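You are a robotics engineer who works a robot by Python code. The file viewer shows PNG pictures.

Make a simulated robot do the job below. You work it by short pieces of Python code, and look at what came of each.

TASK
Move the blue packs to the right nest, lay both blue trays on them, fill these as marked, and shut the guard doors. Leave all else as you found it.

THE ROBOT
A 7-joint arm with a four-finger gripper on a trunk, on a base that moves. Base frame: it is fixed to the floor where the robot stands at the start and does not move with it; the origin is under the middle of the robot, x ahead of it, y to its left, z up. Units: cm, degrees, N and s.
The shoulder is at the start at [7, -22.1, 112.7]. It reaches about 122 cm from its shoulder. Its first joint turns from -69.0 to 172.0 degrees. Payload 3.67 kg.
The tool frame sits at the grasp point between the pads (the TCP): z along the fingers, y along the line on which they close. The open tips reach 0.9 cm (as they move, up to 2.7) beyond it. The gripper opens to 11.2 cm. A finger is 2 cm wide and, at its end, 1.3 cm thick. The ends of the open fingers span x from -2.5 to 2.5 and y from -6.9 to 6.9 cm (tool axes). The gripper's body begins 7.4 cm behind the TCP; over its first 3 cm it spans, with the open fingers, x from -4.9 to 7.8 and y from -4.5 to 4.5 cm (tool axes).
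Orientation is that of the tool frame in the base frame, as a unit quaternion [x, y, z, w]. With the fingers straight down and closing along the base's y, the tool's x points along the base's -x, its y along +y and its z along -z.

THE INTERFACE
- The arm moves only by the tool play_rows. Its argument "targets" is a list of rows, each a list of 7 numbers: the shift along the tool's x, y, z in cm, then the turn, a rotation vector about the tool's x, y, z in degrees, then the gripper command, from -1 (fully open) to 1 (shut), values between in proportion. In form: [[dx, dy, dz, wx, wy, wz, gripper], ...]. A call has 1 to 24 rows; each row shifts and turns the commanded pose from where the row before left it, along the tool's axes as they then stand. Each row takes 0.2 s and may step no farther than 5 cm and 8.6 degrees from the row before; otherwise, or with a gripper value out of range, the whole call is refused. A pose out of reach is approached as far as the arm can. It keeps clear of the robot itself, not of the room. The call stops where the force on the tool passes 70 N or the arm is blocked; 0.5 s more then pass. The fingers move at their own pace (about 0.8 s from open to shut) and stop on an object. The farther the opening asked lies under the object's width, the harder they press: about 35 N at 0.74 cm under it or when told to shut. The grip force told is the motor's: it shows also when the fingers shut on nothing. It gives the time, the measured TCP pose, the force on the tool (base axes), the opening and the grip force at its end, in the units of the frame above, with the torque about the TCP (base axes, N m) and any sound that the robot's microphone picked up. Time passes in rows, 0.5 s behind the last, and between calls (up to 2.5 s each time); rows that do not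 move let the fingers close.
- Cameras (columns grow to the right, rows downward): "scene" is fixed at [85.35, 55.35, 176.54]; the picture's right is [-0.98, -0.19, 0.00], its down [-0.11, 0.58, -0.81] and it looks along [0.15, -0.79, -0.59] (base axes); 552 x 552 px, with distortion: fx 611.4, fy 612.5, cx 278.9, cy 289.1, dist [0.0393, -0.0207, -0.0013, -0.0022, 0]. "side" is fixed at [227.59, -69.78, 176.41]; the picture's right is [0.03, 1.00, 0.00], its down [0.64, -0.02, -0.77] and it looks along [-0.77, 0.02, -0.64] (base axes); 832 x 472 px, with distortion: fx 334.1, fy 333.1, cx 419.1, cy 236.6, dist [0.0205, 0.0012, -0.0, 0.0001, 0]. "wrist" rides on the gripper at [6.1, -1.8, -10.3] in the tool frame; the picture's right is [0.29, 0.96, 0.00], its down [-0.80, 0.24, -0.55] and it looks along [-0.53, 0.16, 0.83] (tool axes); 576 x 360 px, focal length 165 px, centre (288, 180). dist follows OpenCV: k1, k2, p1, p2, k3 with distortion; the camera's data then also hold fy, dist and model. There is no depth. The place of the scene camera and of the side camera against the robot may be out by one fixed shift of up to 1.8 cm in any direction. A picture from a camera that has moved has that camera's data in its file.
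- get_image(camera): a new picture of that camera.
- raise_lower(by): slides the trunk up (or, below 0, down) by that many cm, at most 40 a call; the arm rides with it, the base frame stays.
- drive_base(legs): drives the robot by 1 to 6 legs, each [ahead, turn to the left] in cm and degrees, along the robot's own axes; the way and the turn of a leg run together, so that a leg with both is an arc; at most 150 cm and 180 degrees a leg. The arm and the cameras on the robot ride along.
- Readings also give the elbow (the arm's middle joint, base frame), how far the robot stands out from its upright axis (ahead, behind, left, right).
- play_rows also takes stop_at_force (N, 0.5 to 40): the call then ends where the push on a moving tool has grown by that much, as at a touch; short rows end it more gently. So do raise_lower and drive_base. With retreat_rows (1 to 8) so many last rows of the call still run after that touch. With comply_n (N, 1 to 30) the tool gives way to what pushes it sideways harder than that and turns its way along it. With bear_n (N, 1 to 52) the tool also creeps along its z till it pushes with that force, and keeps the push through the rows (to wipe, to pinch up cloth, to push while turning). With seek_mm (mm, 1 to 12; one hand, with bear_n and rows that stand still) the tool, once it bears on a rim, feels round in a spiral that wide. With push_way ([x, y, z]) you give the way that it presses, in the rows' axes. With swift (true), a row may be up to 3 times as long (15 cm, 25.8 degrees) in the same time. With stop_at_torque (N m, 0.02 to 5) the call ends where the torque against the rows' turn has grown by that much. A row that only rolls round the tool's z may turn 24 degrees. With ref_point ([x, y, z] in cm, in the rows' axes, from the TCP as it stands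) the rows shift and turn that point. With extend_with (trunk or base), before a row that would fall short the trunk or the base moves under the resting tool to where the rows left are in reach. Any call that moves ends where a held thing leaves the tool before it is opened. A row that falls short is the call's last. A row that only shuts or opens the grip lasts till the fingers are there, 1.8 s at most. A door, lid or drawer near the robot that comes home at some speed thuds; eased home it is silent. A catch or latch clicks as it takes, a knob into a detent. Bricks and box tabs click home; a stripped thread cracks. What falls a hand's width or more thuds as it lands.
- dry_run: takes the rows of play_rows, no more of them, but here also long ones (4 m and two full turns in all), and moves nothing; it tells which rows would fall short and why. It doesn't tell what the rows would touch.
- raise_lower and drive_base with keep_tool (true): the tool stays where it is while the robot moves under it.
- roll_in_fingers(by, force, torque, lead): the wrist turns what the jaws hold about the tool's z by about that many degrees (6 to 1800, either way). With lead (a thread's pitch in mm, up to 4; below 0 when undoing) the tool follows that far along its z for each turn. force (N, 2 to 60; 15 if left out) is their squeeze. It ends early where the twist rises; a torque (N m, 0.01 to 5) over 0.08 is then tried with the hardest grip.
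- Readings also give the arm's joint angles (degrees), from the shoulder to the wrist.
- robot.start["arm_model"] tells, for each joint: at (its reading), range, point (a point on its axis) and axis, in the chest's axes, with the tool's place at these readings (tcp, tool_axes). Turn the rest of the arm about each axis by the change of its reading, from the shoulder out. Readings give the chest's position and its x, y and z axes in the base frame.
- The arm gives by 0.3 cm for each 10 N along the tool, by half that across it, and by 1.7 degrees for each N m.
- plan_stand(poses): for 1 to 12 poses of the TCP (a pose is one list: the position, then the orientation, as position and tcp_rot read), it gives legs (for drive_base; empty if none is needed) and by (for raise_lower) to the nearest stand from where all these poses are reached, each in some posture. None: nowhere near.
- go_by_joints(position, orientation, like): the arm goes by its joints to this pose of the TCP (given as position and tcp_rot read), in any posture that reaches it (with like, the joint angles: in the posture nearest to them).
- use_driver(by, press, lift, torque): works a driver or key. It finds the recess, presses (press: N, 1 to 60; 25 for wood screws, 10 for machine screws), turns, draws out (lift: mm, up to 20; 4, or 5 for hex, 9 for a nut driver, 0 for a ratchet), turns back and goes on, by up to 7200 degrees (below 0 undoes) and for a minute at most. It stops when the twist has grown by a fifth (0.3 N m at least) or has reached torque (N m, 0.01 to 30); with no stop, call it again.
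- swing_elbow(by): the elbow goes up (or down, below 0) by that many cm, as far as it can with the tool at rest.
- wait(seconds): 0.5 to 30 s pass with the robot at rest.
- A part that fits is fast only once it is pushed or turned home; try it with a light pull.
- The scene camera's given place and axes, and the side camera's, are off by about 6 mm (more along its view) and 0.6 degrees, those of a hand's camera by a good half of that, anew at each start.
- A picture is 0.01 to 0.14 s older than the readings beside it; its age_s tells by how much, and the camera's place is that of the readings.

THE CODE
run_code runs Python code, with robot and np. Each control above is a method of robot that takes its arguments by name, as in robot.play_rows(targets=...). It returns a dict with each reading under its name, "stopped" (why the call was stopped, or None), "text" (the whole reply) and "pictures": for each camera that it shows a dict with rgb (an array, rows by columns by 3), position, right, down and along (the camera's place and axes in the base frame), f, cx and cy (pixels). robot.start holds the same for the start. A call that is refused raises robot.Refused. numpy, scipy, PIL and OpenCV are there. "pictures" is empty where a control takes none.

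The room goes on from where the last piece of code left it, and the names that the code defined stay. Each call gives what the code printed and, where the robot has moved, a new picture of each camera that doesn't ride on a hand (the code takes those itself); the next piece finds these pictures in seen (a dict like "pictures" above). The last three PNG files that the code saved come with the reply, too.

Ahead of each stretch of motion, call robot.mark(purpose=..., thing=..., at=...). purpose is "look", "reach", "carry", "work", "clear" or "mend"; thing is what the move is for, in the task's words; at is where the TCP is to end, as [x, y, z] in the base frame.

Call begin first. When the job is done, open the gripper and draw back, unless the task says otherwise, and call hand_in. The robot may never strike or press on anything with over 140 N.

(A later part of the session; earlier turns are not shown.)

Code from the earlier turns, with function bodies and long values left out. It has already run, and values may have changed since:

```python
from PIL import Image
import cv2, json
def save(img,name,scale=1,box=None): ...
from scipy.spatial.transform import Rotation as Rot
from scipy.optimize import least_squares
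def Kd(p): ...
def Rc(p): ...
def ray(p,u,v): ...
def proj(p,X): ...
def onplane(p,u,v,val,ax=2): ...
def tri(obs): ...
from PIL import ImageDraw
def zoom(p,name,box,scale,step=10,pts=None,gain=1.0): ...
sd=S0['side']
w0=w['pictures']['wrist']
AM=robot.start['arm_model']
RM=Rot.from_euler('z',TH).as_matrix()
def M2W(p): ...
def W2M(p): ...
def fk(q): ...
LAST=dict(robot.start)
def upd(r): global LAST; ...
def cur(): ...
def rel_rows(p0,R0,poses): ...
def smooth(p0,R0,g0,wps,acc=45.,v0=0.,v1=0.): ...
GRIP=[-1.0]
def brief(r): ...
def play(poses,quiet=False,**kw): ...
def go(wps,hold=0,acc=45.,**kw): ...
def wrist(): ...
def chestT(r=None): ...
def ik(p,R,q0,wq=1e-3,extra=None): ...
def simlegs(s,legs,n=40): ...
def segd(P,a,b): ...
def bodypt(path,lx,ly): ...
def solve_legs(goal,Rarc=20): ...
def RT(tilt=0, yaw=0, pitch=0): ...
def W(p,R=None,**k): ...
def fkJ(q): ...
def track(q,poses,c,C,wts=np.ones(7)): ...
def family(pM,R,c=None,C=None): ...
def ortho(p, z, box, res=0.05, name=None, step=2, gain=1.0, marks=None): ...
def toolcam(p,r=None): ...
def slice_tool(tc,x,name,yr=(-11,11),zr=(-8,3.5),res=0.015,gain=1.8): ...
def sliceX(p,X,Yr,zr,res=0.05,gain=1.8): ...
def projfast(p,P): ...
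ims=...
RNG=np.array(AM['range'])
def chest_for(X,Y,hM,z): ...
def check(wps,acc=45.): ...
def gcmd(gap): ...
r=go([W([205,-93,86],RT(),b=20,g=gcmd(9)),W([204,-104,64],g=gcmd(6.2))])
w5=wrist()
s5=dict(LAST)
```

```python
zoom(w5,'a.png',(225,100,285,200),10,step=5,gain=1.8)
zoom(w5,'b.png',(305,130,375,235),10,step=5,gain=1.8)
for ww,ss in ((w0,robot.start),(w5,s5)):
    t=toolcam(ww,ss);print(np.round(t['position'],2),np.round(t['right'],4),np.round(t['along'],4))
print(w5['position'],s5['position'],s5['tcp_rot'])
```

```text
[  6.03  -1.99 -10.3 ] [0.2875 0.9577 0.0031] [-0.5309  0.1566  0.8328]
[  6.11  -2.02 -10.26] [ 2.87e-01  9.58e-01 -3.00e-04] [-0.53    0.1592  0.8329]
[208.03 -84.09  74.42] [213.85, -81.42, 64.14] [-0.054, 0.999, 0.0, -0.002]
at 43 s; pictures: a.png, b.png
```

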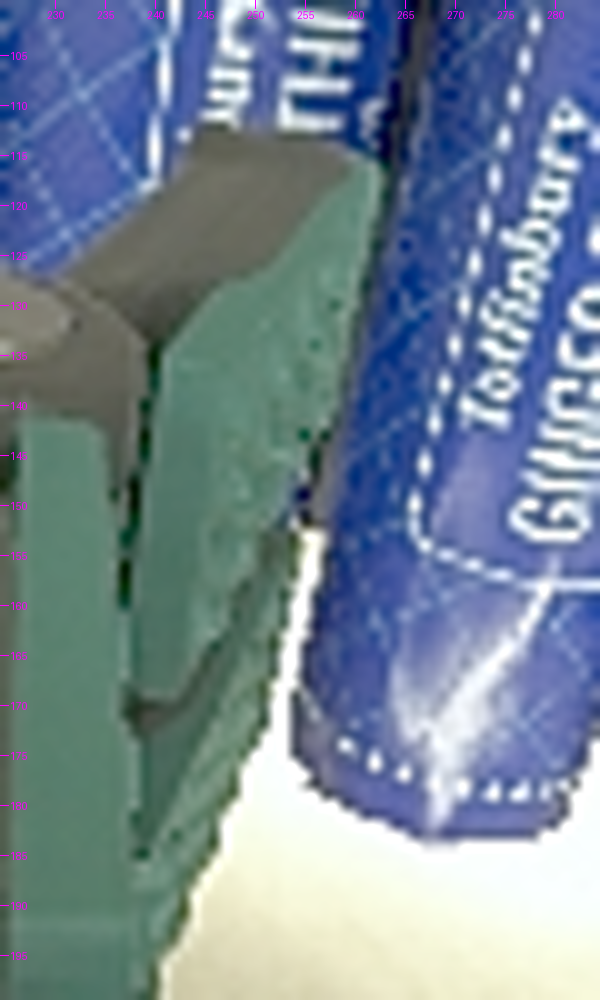

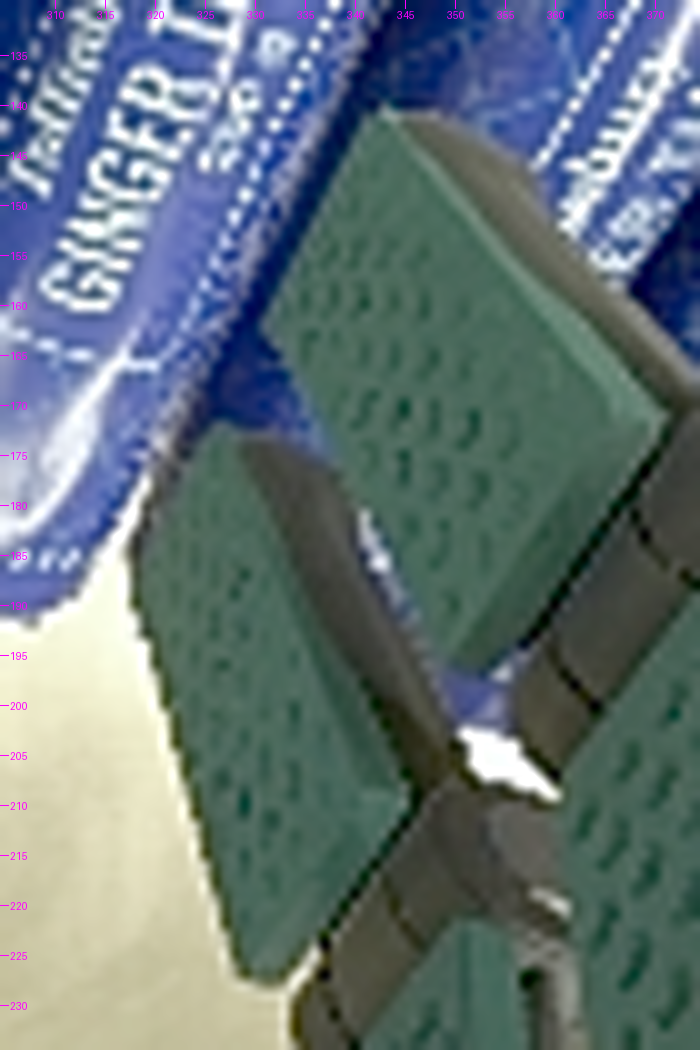

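```python
def ztip(gap): return 2.7-(5.35-np.sqrt(5.35**2-((gap-3.2)/2)**2))
obs=[(11.2,-1,0,218.3,109.8),(11.2,-1,1,216.5,140.3),(11.2,-1,2,216,154.5),(11.2,-1,3,215,176),
(11.2,1,0,380,158),(11.2,1,1,364.8,179.5),(11.2,1,2,358.3,190),(11.2,1,3,346.6,207),
(6.2,-1,0,263,116),(6.2,-1,1,257.5,141),(6.2,-1,3,251.3,172),(6.2,1,0,342,140.3),(6.2,1,1,330.4,161.7),(6.2,1,2,325.8,171.7),(6.2,1,3,317,187)]
Rn=Rot.from_matrix(np.array([[0.287,0.958,0],[-0.798,0.239,-0.5535],[-0.5305,0.158,0.833]]))
def camT(v):
    R=(Rot.from_rotvec(np.radians(v[3:6]))*Rn).as_matrix()
    return dict(position=np.array([6.1,-1.85,-10.3])+v[:3],right=R[0],down=R[1],along=R[2],f=165.4,cx=287.5,cy=179.5)
def res(v):
    cam=camT(v);e=[]
    for gap,s,i,u,vv in obs:
        x=[v[6],v[7],-v[7],-v[6]][i];P=[x,s*(gap/2+v[10]),ztip(gap)+(v[8] if gap>10 else v[9])]
        e+=list((proj(cam,P)[0]-[u,vv])/0.6)
    return np.r_[e,v[:3]/0.25,v[3:6]/0.3,(v[6]-2.5)/0.2,(v[7]-.5)/.2,(v[8]+.1)/.2,(v[9]+.1)/.2,v[10]/0.1]
s=least_squares(res,np.r_[np.zeros(6),2.5,.5,0,0,0]);print(s.x.round(2),np.round(s.fun[:30]*.6,1))
print('sd',np.sqrt(np.diag(np.linalg.inv(s.jac.T@s.jac))).round(2))
CAMV=s.x[:6].copy()
def wcam(img,st):
    P=np.array(st['position']);R=Rot.from_quat(st['tcp_rot']);c=camT(CAMV)
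    c['position']=P+R.apply(c['position'])
    for k in('right','down','along'): c[k]=R.apply(c[k])
    c['rgb']=img['rgb'];return c
c5=wcam(w5,s5);print(W2M(c5['position']))
a,xs,ys=ortho(c5,46.3,(191,219,-138,-78),0.04,'a.png',step=1,gain=1.5)
```

```text
[-0.39 -0.35  0.22  0.21  0.12 -0.06  2.48  0.52 -0.26 -0.08  0.04] [ 0.4  0.7  0.4 -0.2  0.  -0.7 -0.4  0.1 -0.3  0.1  0.3  0.3 -0.1  0.
  0.2  0.  -0.4 -0.1  0.  -0.2 -0.2  0.1 -0.6 -0.6  0.4 -0.6 -0.1 -0.4
  0.3  1.4]
sd [0.07 0.07 0.15 0.27 0.27 0.13 0.03 0.02 0.13 0.13 0.04]
[ 198.13489332 -106.24126159   74.24331597]
at 43 s; pictures: a.png
```

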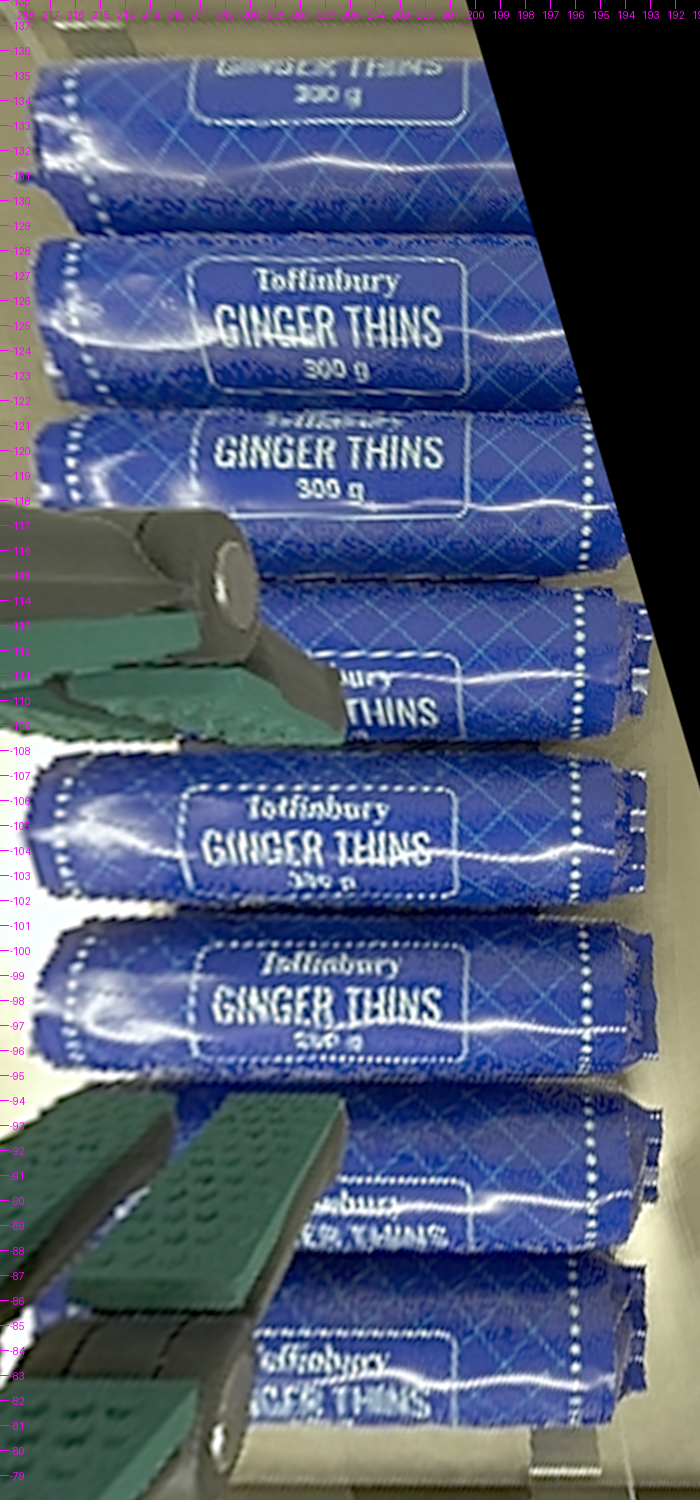

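```python
robot.mark(purpose='reach',thing='blue pack (fourth from the front)',at=list(M2W([205.2,-104.85,48.3])))
r=go([W([205.2,-104.85,56],RT(),b=5,v=20),W([205.2,-104.85,51.8],v=10)])
w6=wrist();s6=dict(LAST);c6=wcam(w6,s6);save(w6['rgb'],'a.png',3)
ortho(c6,46.2,(195,219,-118,-92),0.03,'b.png',step=1,gain=1.5)
```

```text
t 45.0 stop None | W [215.5  -81.73  51.7 ] M [ 205.41 -104.53   51.7 ] F [0.2, 0.9, 0.1] Mo [-0.02, -0.03, 0.01] gap 6.15 gf 0.0
   q [101.9, 37.8, 46.0, 87.3, -76.7, -54.4, -1.9] elbowM [ 166. -100.  101.] base [167.73, -9.83, -37.2] chest z 94.66 {"joints allow a turn about the tool's z of": [260.0, -170.0]}
at 45 s; pictures: scene, side, a.png, b.png
```

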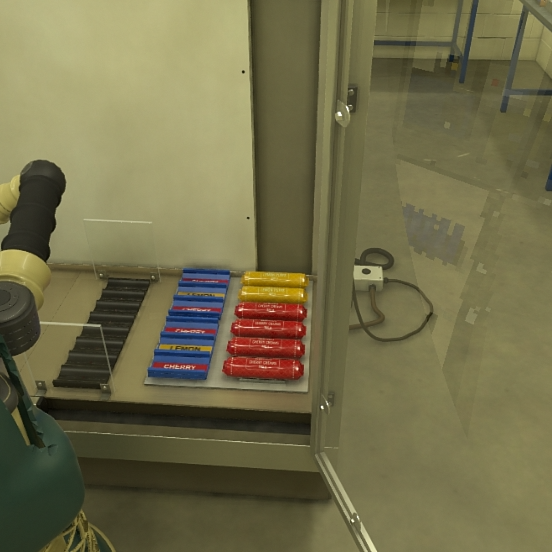

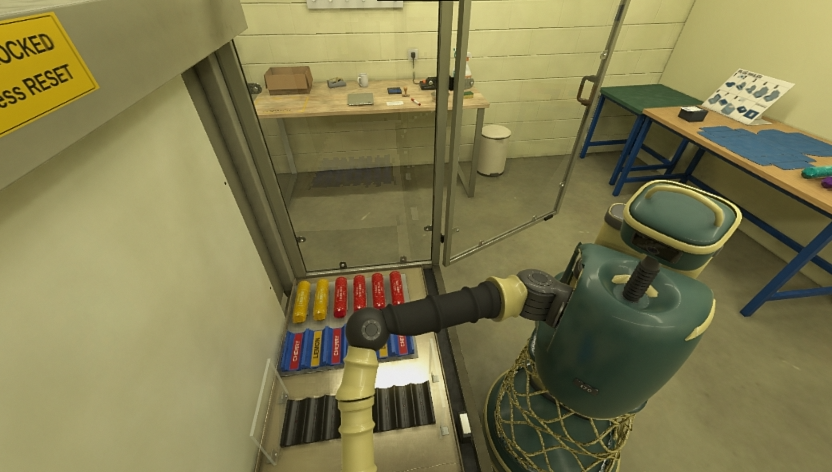

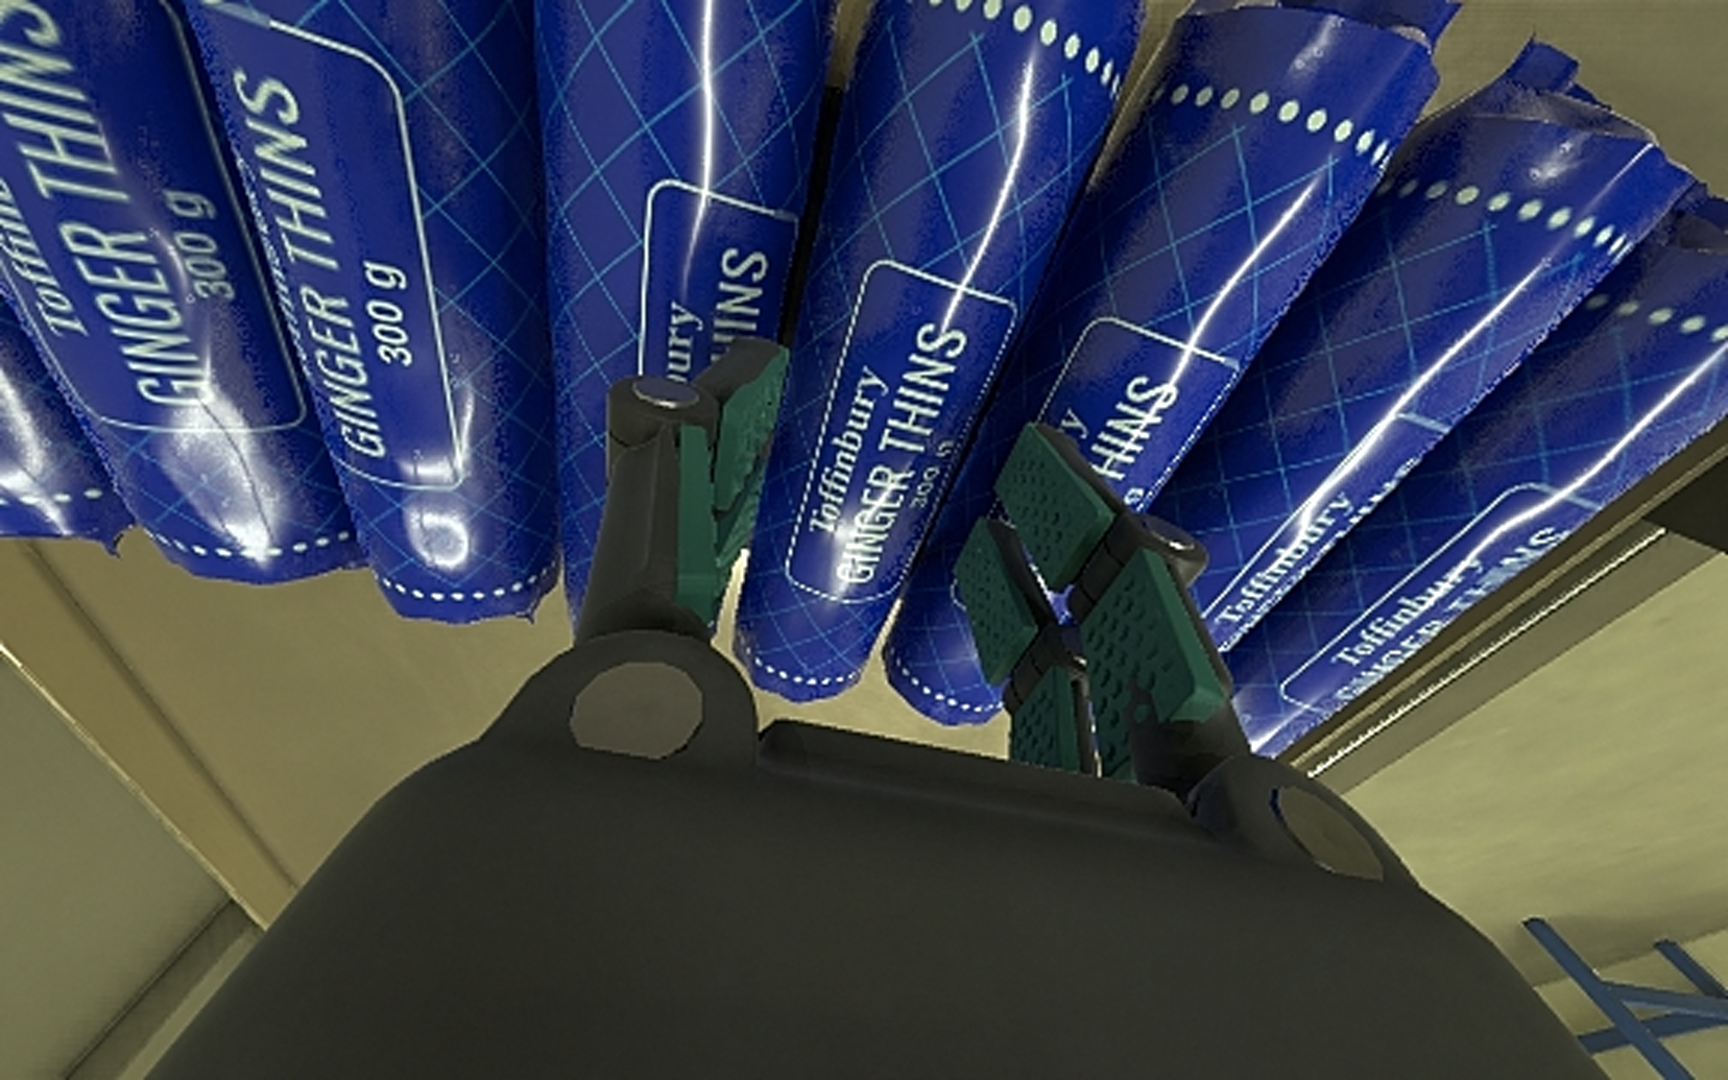

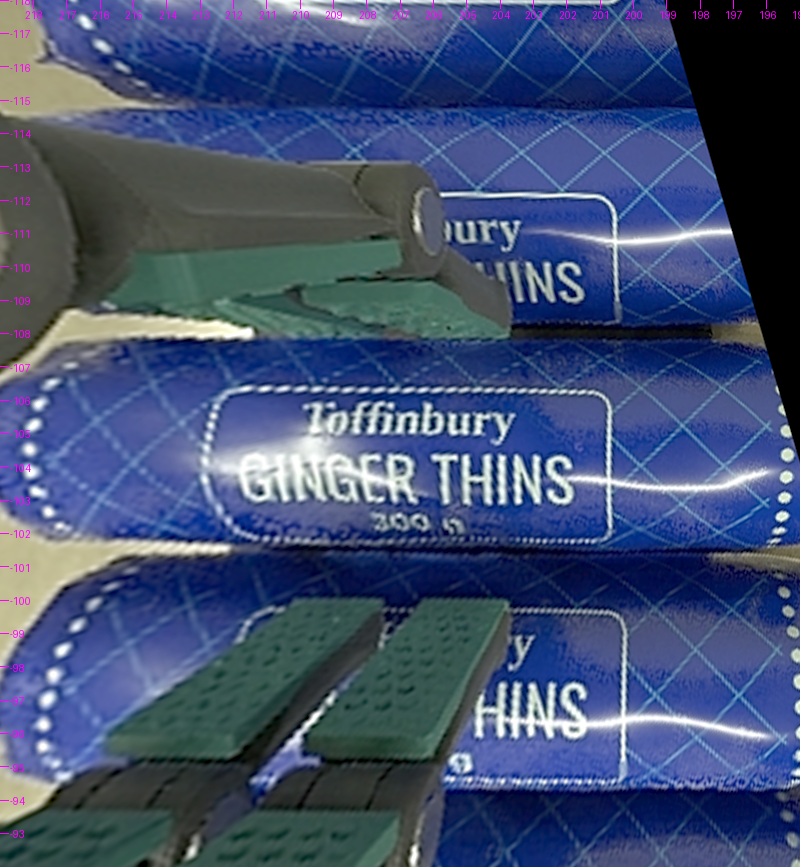

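```python
r=go([W([205.4,-104.77,50.9],RT(),v=5,b=0.3),W([205.4,-104.77,48.2],v=2.4)],stop_at_force=8)
w7=wrist();s7=dict(LAST);c7=wcam(w7,s7);save(w7['rgb'],'a.png',3)
```

```text
t 46.8 stop stopped in row 6: the force on the tool changed by as much as was asked; the commanded pose now lies on the row's line, as far along as the tool got | W [215.37 -82.23  49.77] M [ 205.23 -105.01   49.77] F [0.1, -0.3, 1.6] Mo [-0.01, 0.0, -0.01] gap 6.15 gf 0.0
   q [100.7, 37.1, 45.2, 86.1, -76.6, -53.0, -2.3] elbowM [ 167. -100.  100.] base [167.73, -9.83, -37.2] chest z 94.65 {"joints allow a turn about the tool's z of": [260.0, -170.0], 'stopped in row 6': "the force on the tool changed by as much as was asked; the commanded pose now lies on the row's line, as far along as the tool got"}
at 47 s; pictures: scene, side, a.png
```

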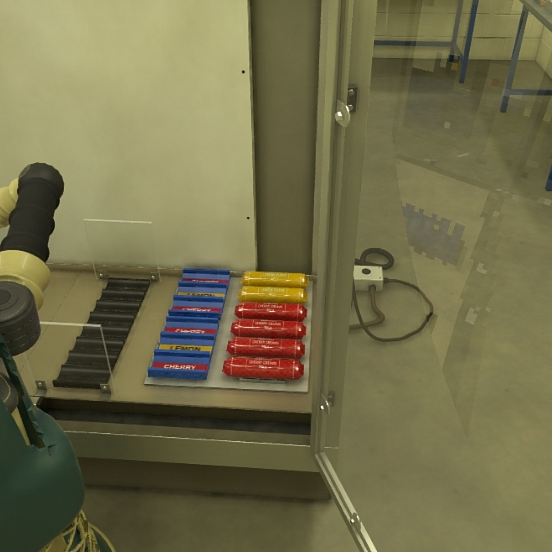

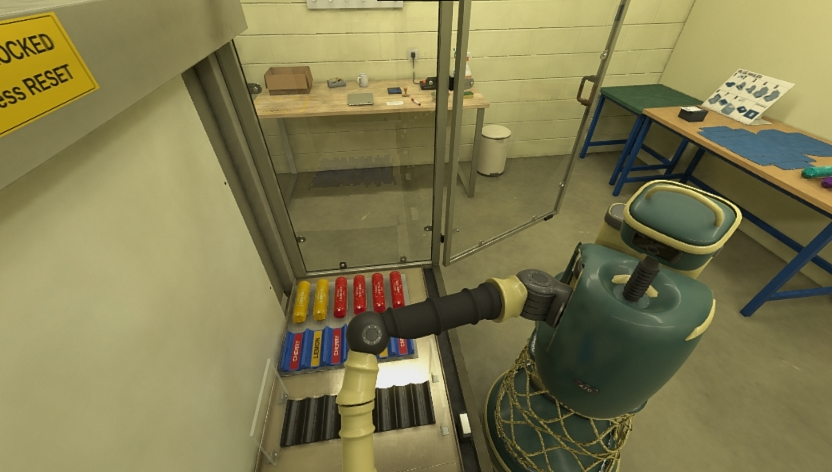

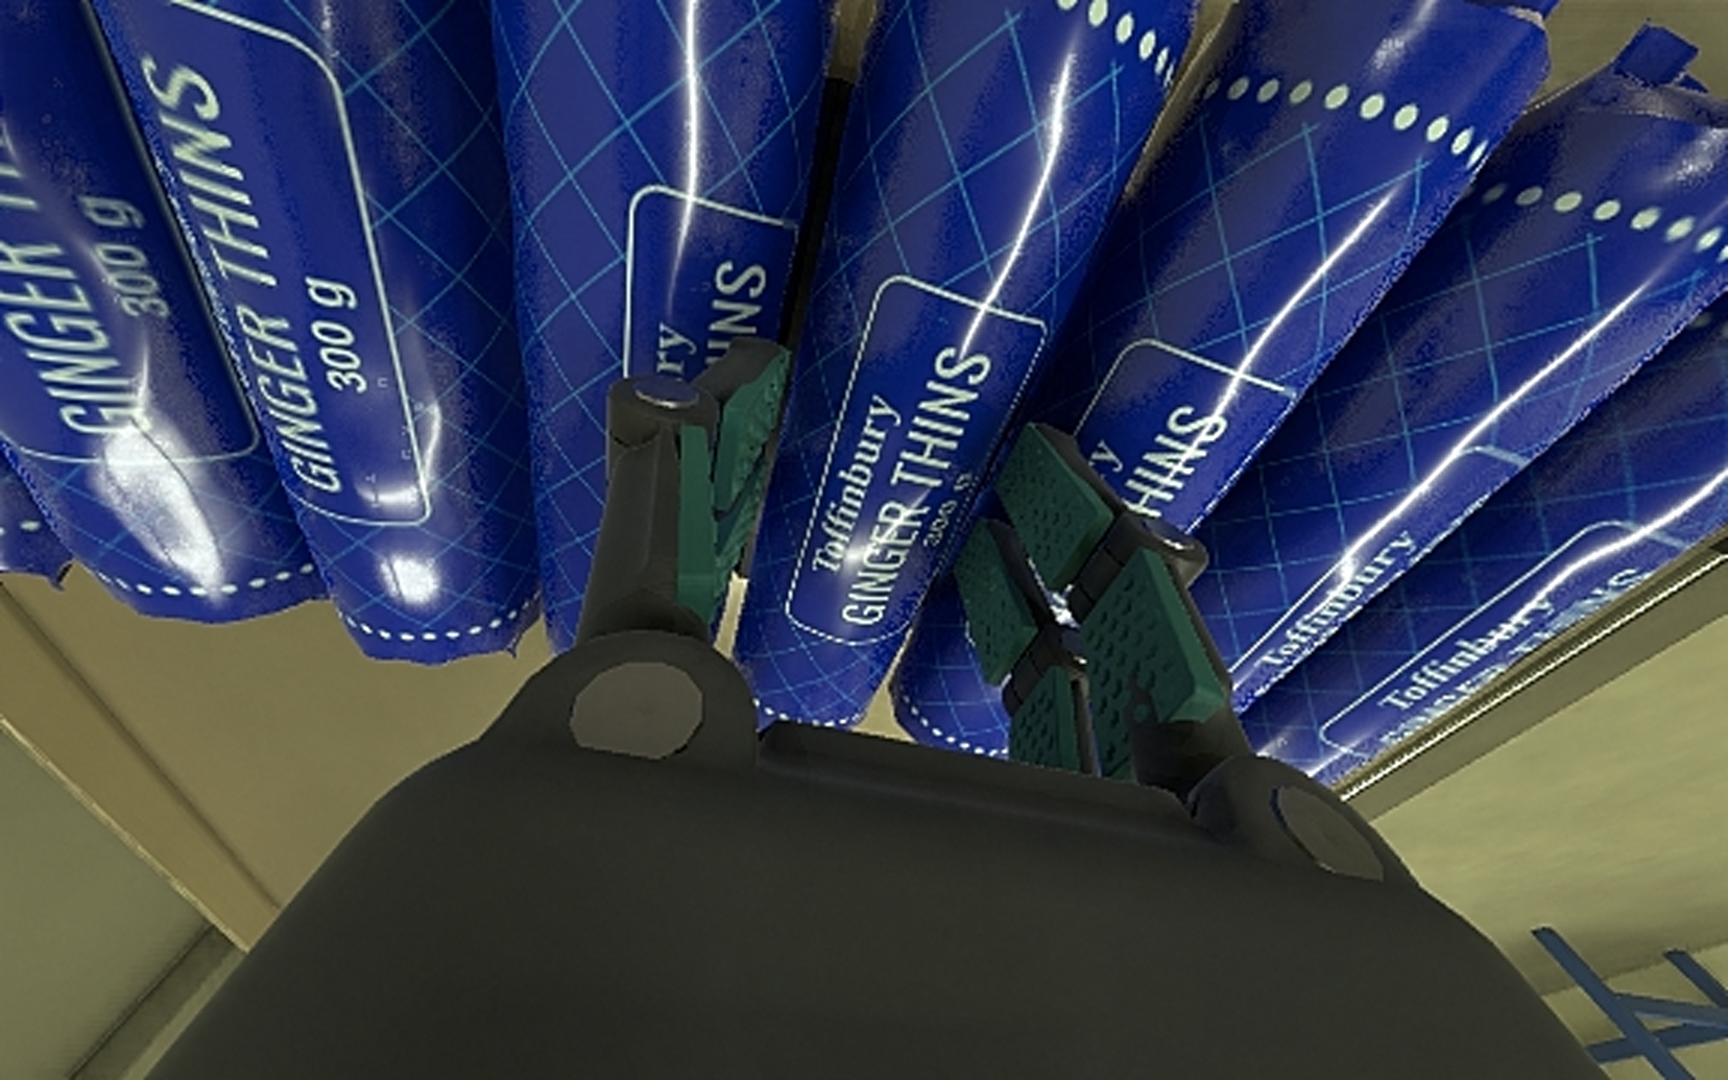

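```python
a6=ortho(c6,48.8,(196,214,-122,-88),0.03,'a.png',step=1,gain=1.5)
a7=ortho(c7,48.8,(196,214,-122,-88),0.03,'b.png',step=1,gain=1.5)
Image.fromarray(np.hstack([np.array(Image.open('a.png')),np.array(Image.open('b.png'))])).save('a.png')
import os;os.remove('b.png')
```

```text
at 47 s; pictures: a.png
```

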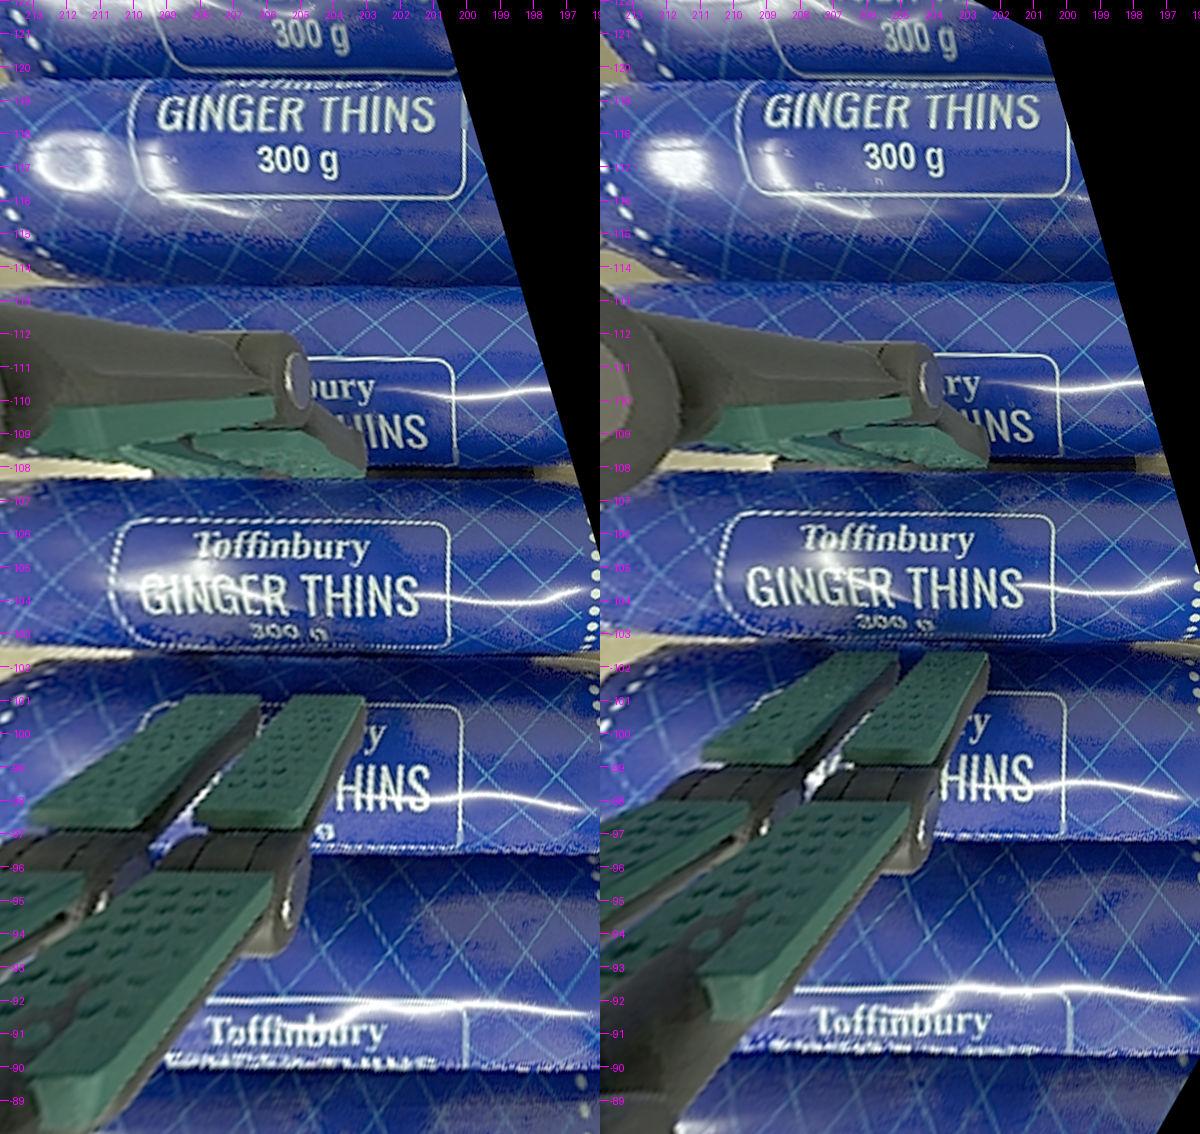

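```python
p,R=cur();pm=W2M(p)
poses=[(M2W([pm[0],pm[1]+0.05*min(i,2),pm[2]-0.15*i]),R,gcmd(5.8)) for i in range(1,5)]
r=play(poses+[poses[-1]]*2)
w8=wrist();s8=dict(LAST);c8=wcam(w8,s8);save(w8['rgb'],'b.png',2)
ortho(c8,48.8,(196,214,-122,-88),0.03,'a.png',step=1,gain=1.5)
```

```text
t 48.1 stop None | W [215.5  -82.19  49.62] M [ 205.36 -104.98   49.62] F [-0.3, 0.3, 9.0] Mo [0.04, 0.02, -0.07] gap 5.86 gf 0.1
   q [100.4, 37.1, 45.3, 85.7, -76.1, -52.9, -2.8] elbowM [ 166. -100.  100.] base [167.73, -9.83, -37.2] chest z 94.66 {'mean force': [-0.35, 0.08, 9.48], "joints allow a turn about the tool's z of": [260.0, -170.0]}
at 48 s; pictures: scene, side, b.png, a.png
```

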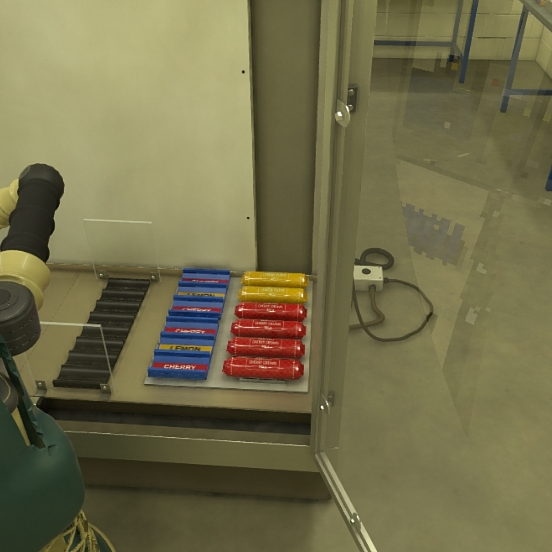

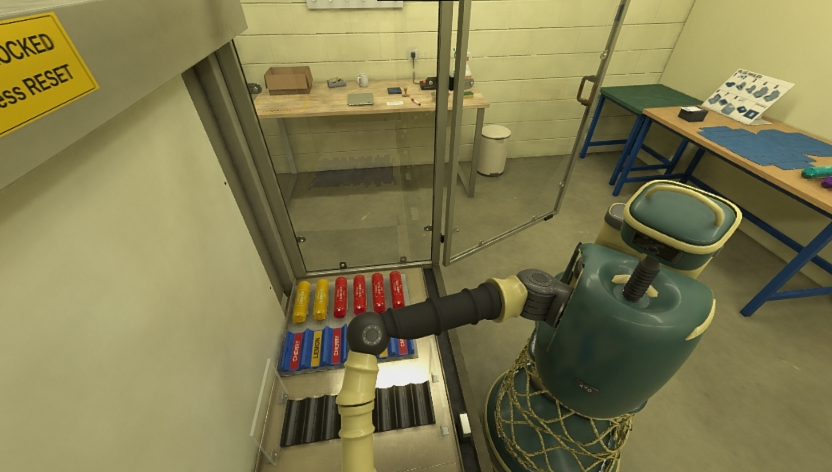

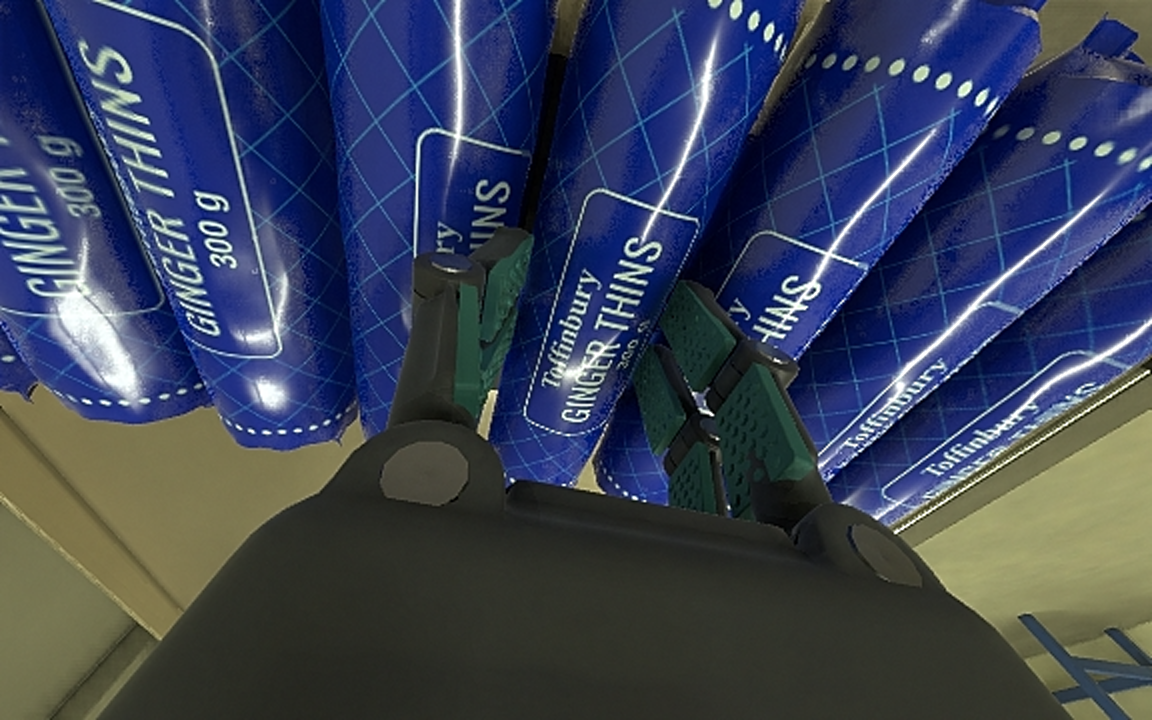

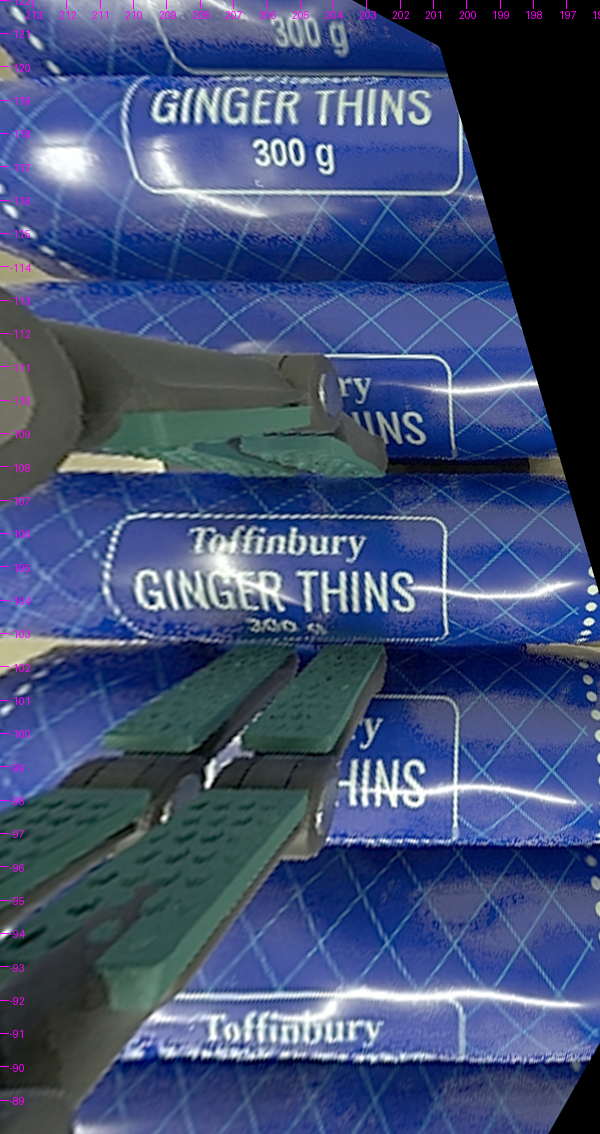

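```python
def grip(gap,n=1,**kw):
    r=upd(robot.play_rows(targets=[[0,0,0,0,0,0,gcmd(gap)]]*n,**kw));GRIP[0]=gcmd(gap);brief(r);return r
robot.mark(purpose='carry',thing='blue pack',at=list(M2W([160.3,-131.5,50])))
r=grip(4.9,2)
```

```text
t 49.7 stop None | W [215.33 -82.11  49.99] M [ 205.2  -104.89   49.99] F [-3.3, 4.7, 30.9] Mo [0.5, 0.47, -0.17] gap 5.07 gf 10.1
   q [100.6, 37.1, 45.2, 85.7, -75.9, -53.2, -2.7] elbowM [ 167. -100.  100.] base [167.73, -9.82, -37.2] chest z 94.74 {'mean force': [-0.51, 1.88, 11.59], "joints allow a turn about the tool's z of": [260.0, -170.0]}
at 50 s; pictures: scene, side
```

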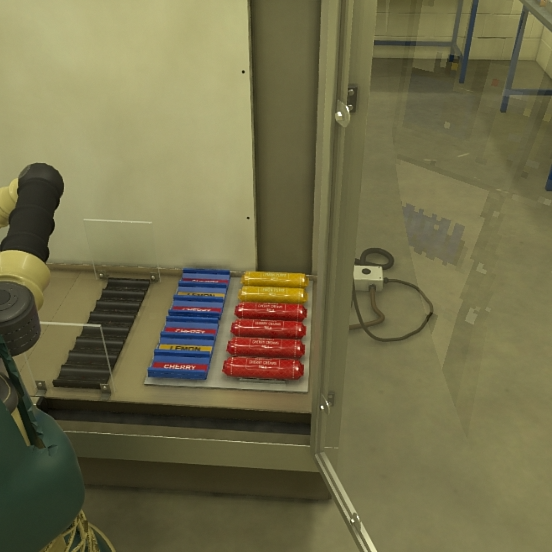

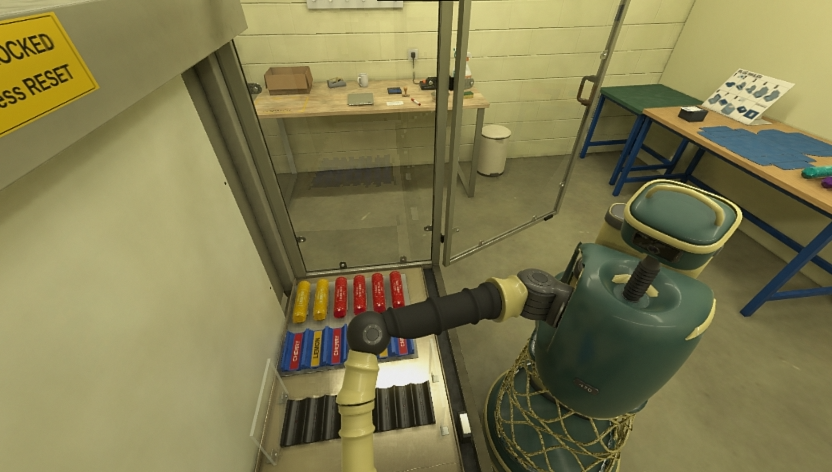

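```python
w9=wrist();s9=dict(LAST);c9=wcam(w9,s9)
zoom(w8,'a.png',(190,60,420,250),5,gain=1.8)
zoom(w9,'b.png',(190,60,420,250),5,gain=1.8)
ortho(c9,48.8,(196,214,-122,-88),0.03,'c.png',step=1,gain=1.5)
```

```text
at 50 s; pictures: a.png, b.png, c.png
```

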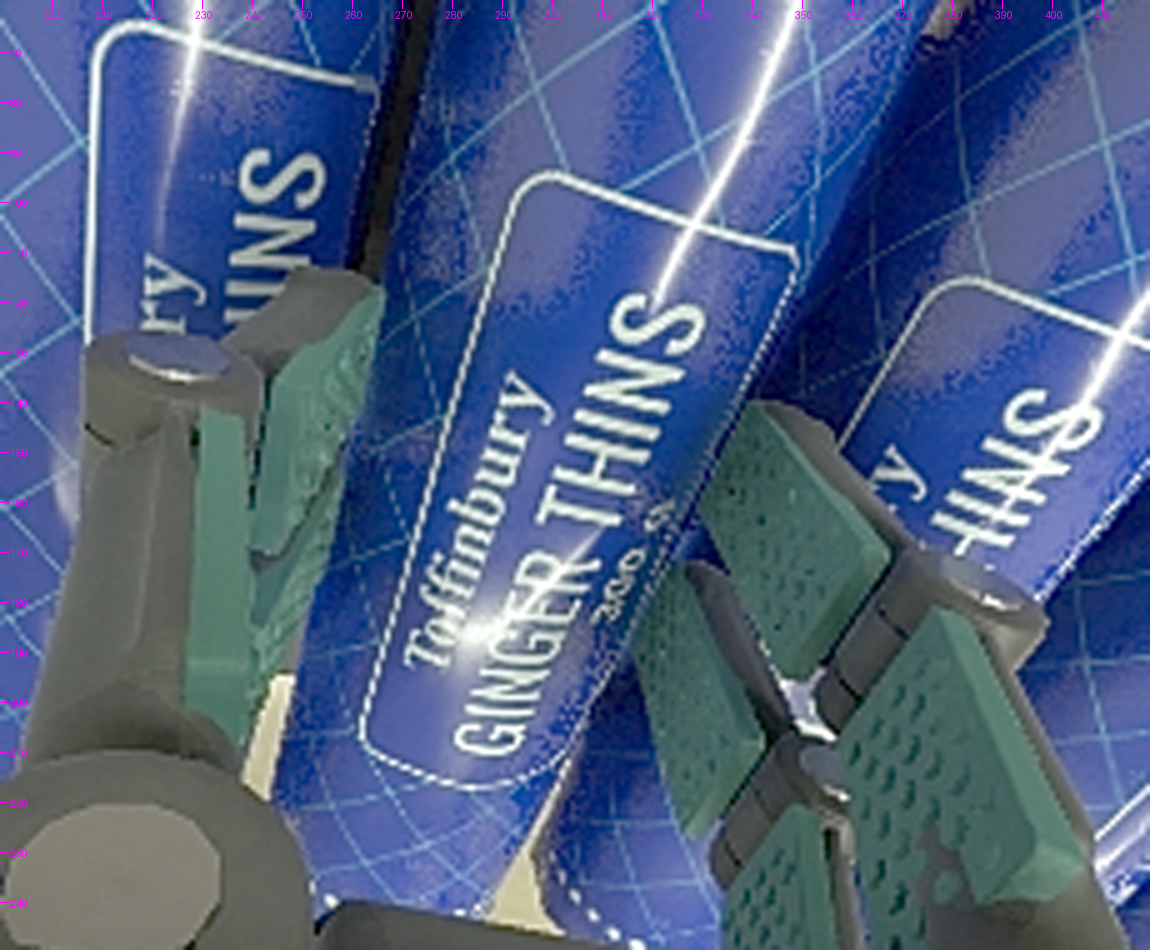

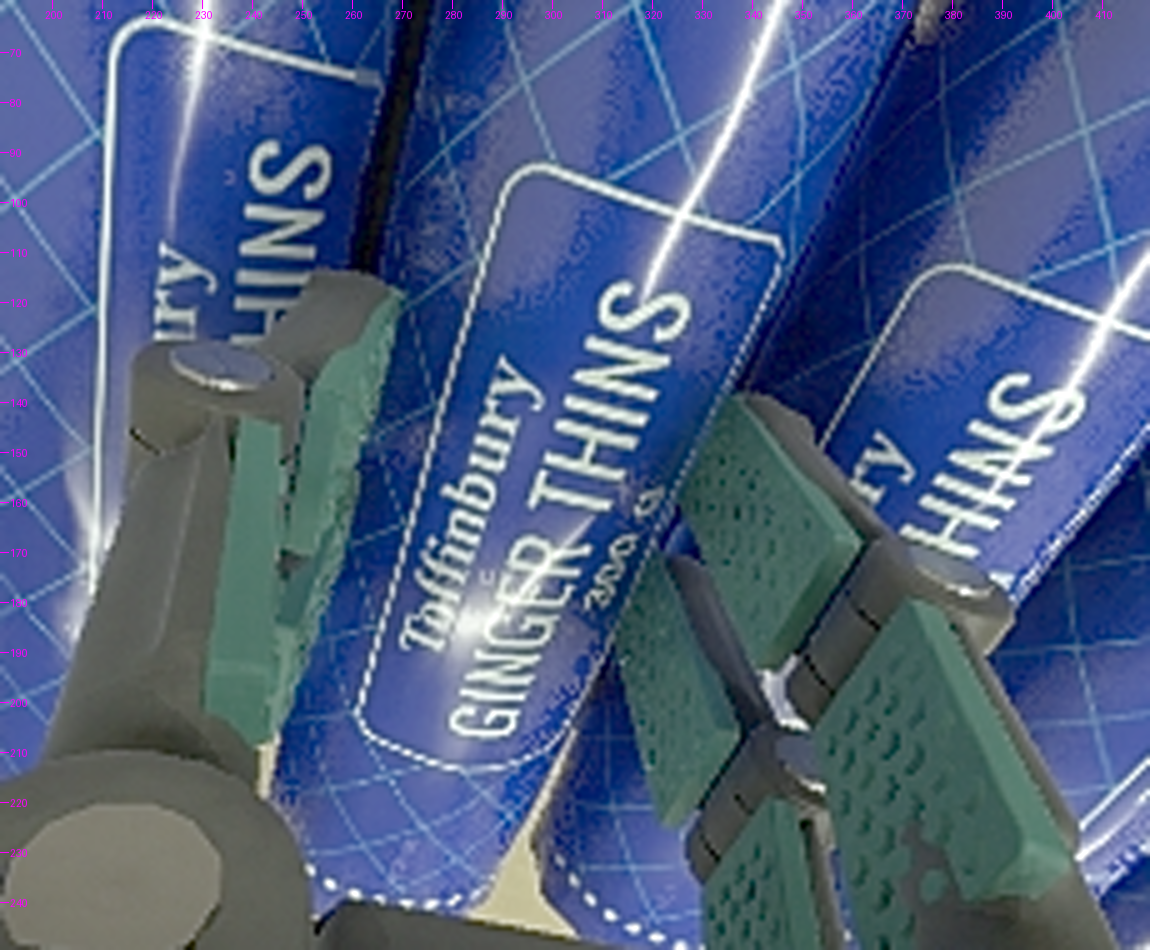

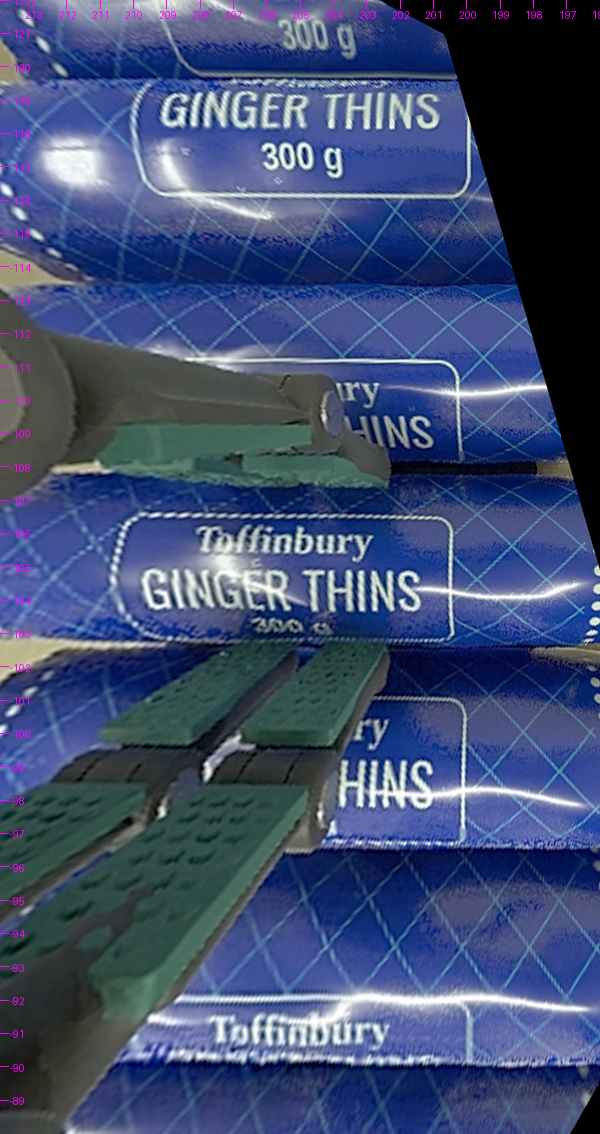

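```python
rows=[[0,0,-0.4,0,0,0,gcmd(4.9)]]*3+[[0,0,-0.5,0,0,0,gcmd(4.8)]]*3+[[0,0,0,0,0,0,gcmd(4.8)]]*2
r=upd(robot.play_rows(targets=rows));GRIP[0]=gcmd(4.8);brief(r)
w10=wrist();s10=dict(LAST);c10=wcam(w10,s10);save(w10['rgb'],'a.png',2)
```

```text
t 51.4 stop None | W [215.3  -82.03  51.97] M [ 205.18 -104.8    51.97] F [-0.6, 0.3, 0.1] Mo [0.04, -0.02, 0.02] gap 4.81 gf 0.1
   q [102.7, 37.6, 44.8, 87.0, -75.2, -54.0, -3.2] elbowM [166. -99. 102.] base [167.73, -9.83, -37.2] chest z 94.65 {'mean force': [-0.19, -0.14, -0.02], "joints allow a turn about the tool's z of": [260.0, -170.0]}
at 51 s; pictures: scene, side, a.png
```

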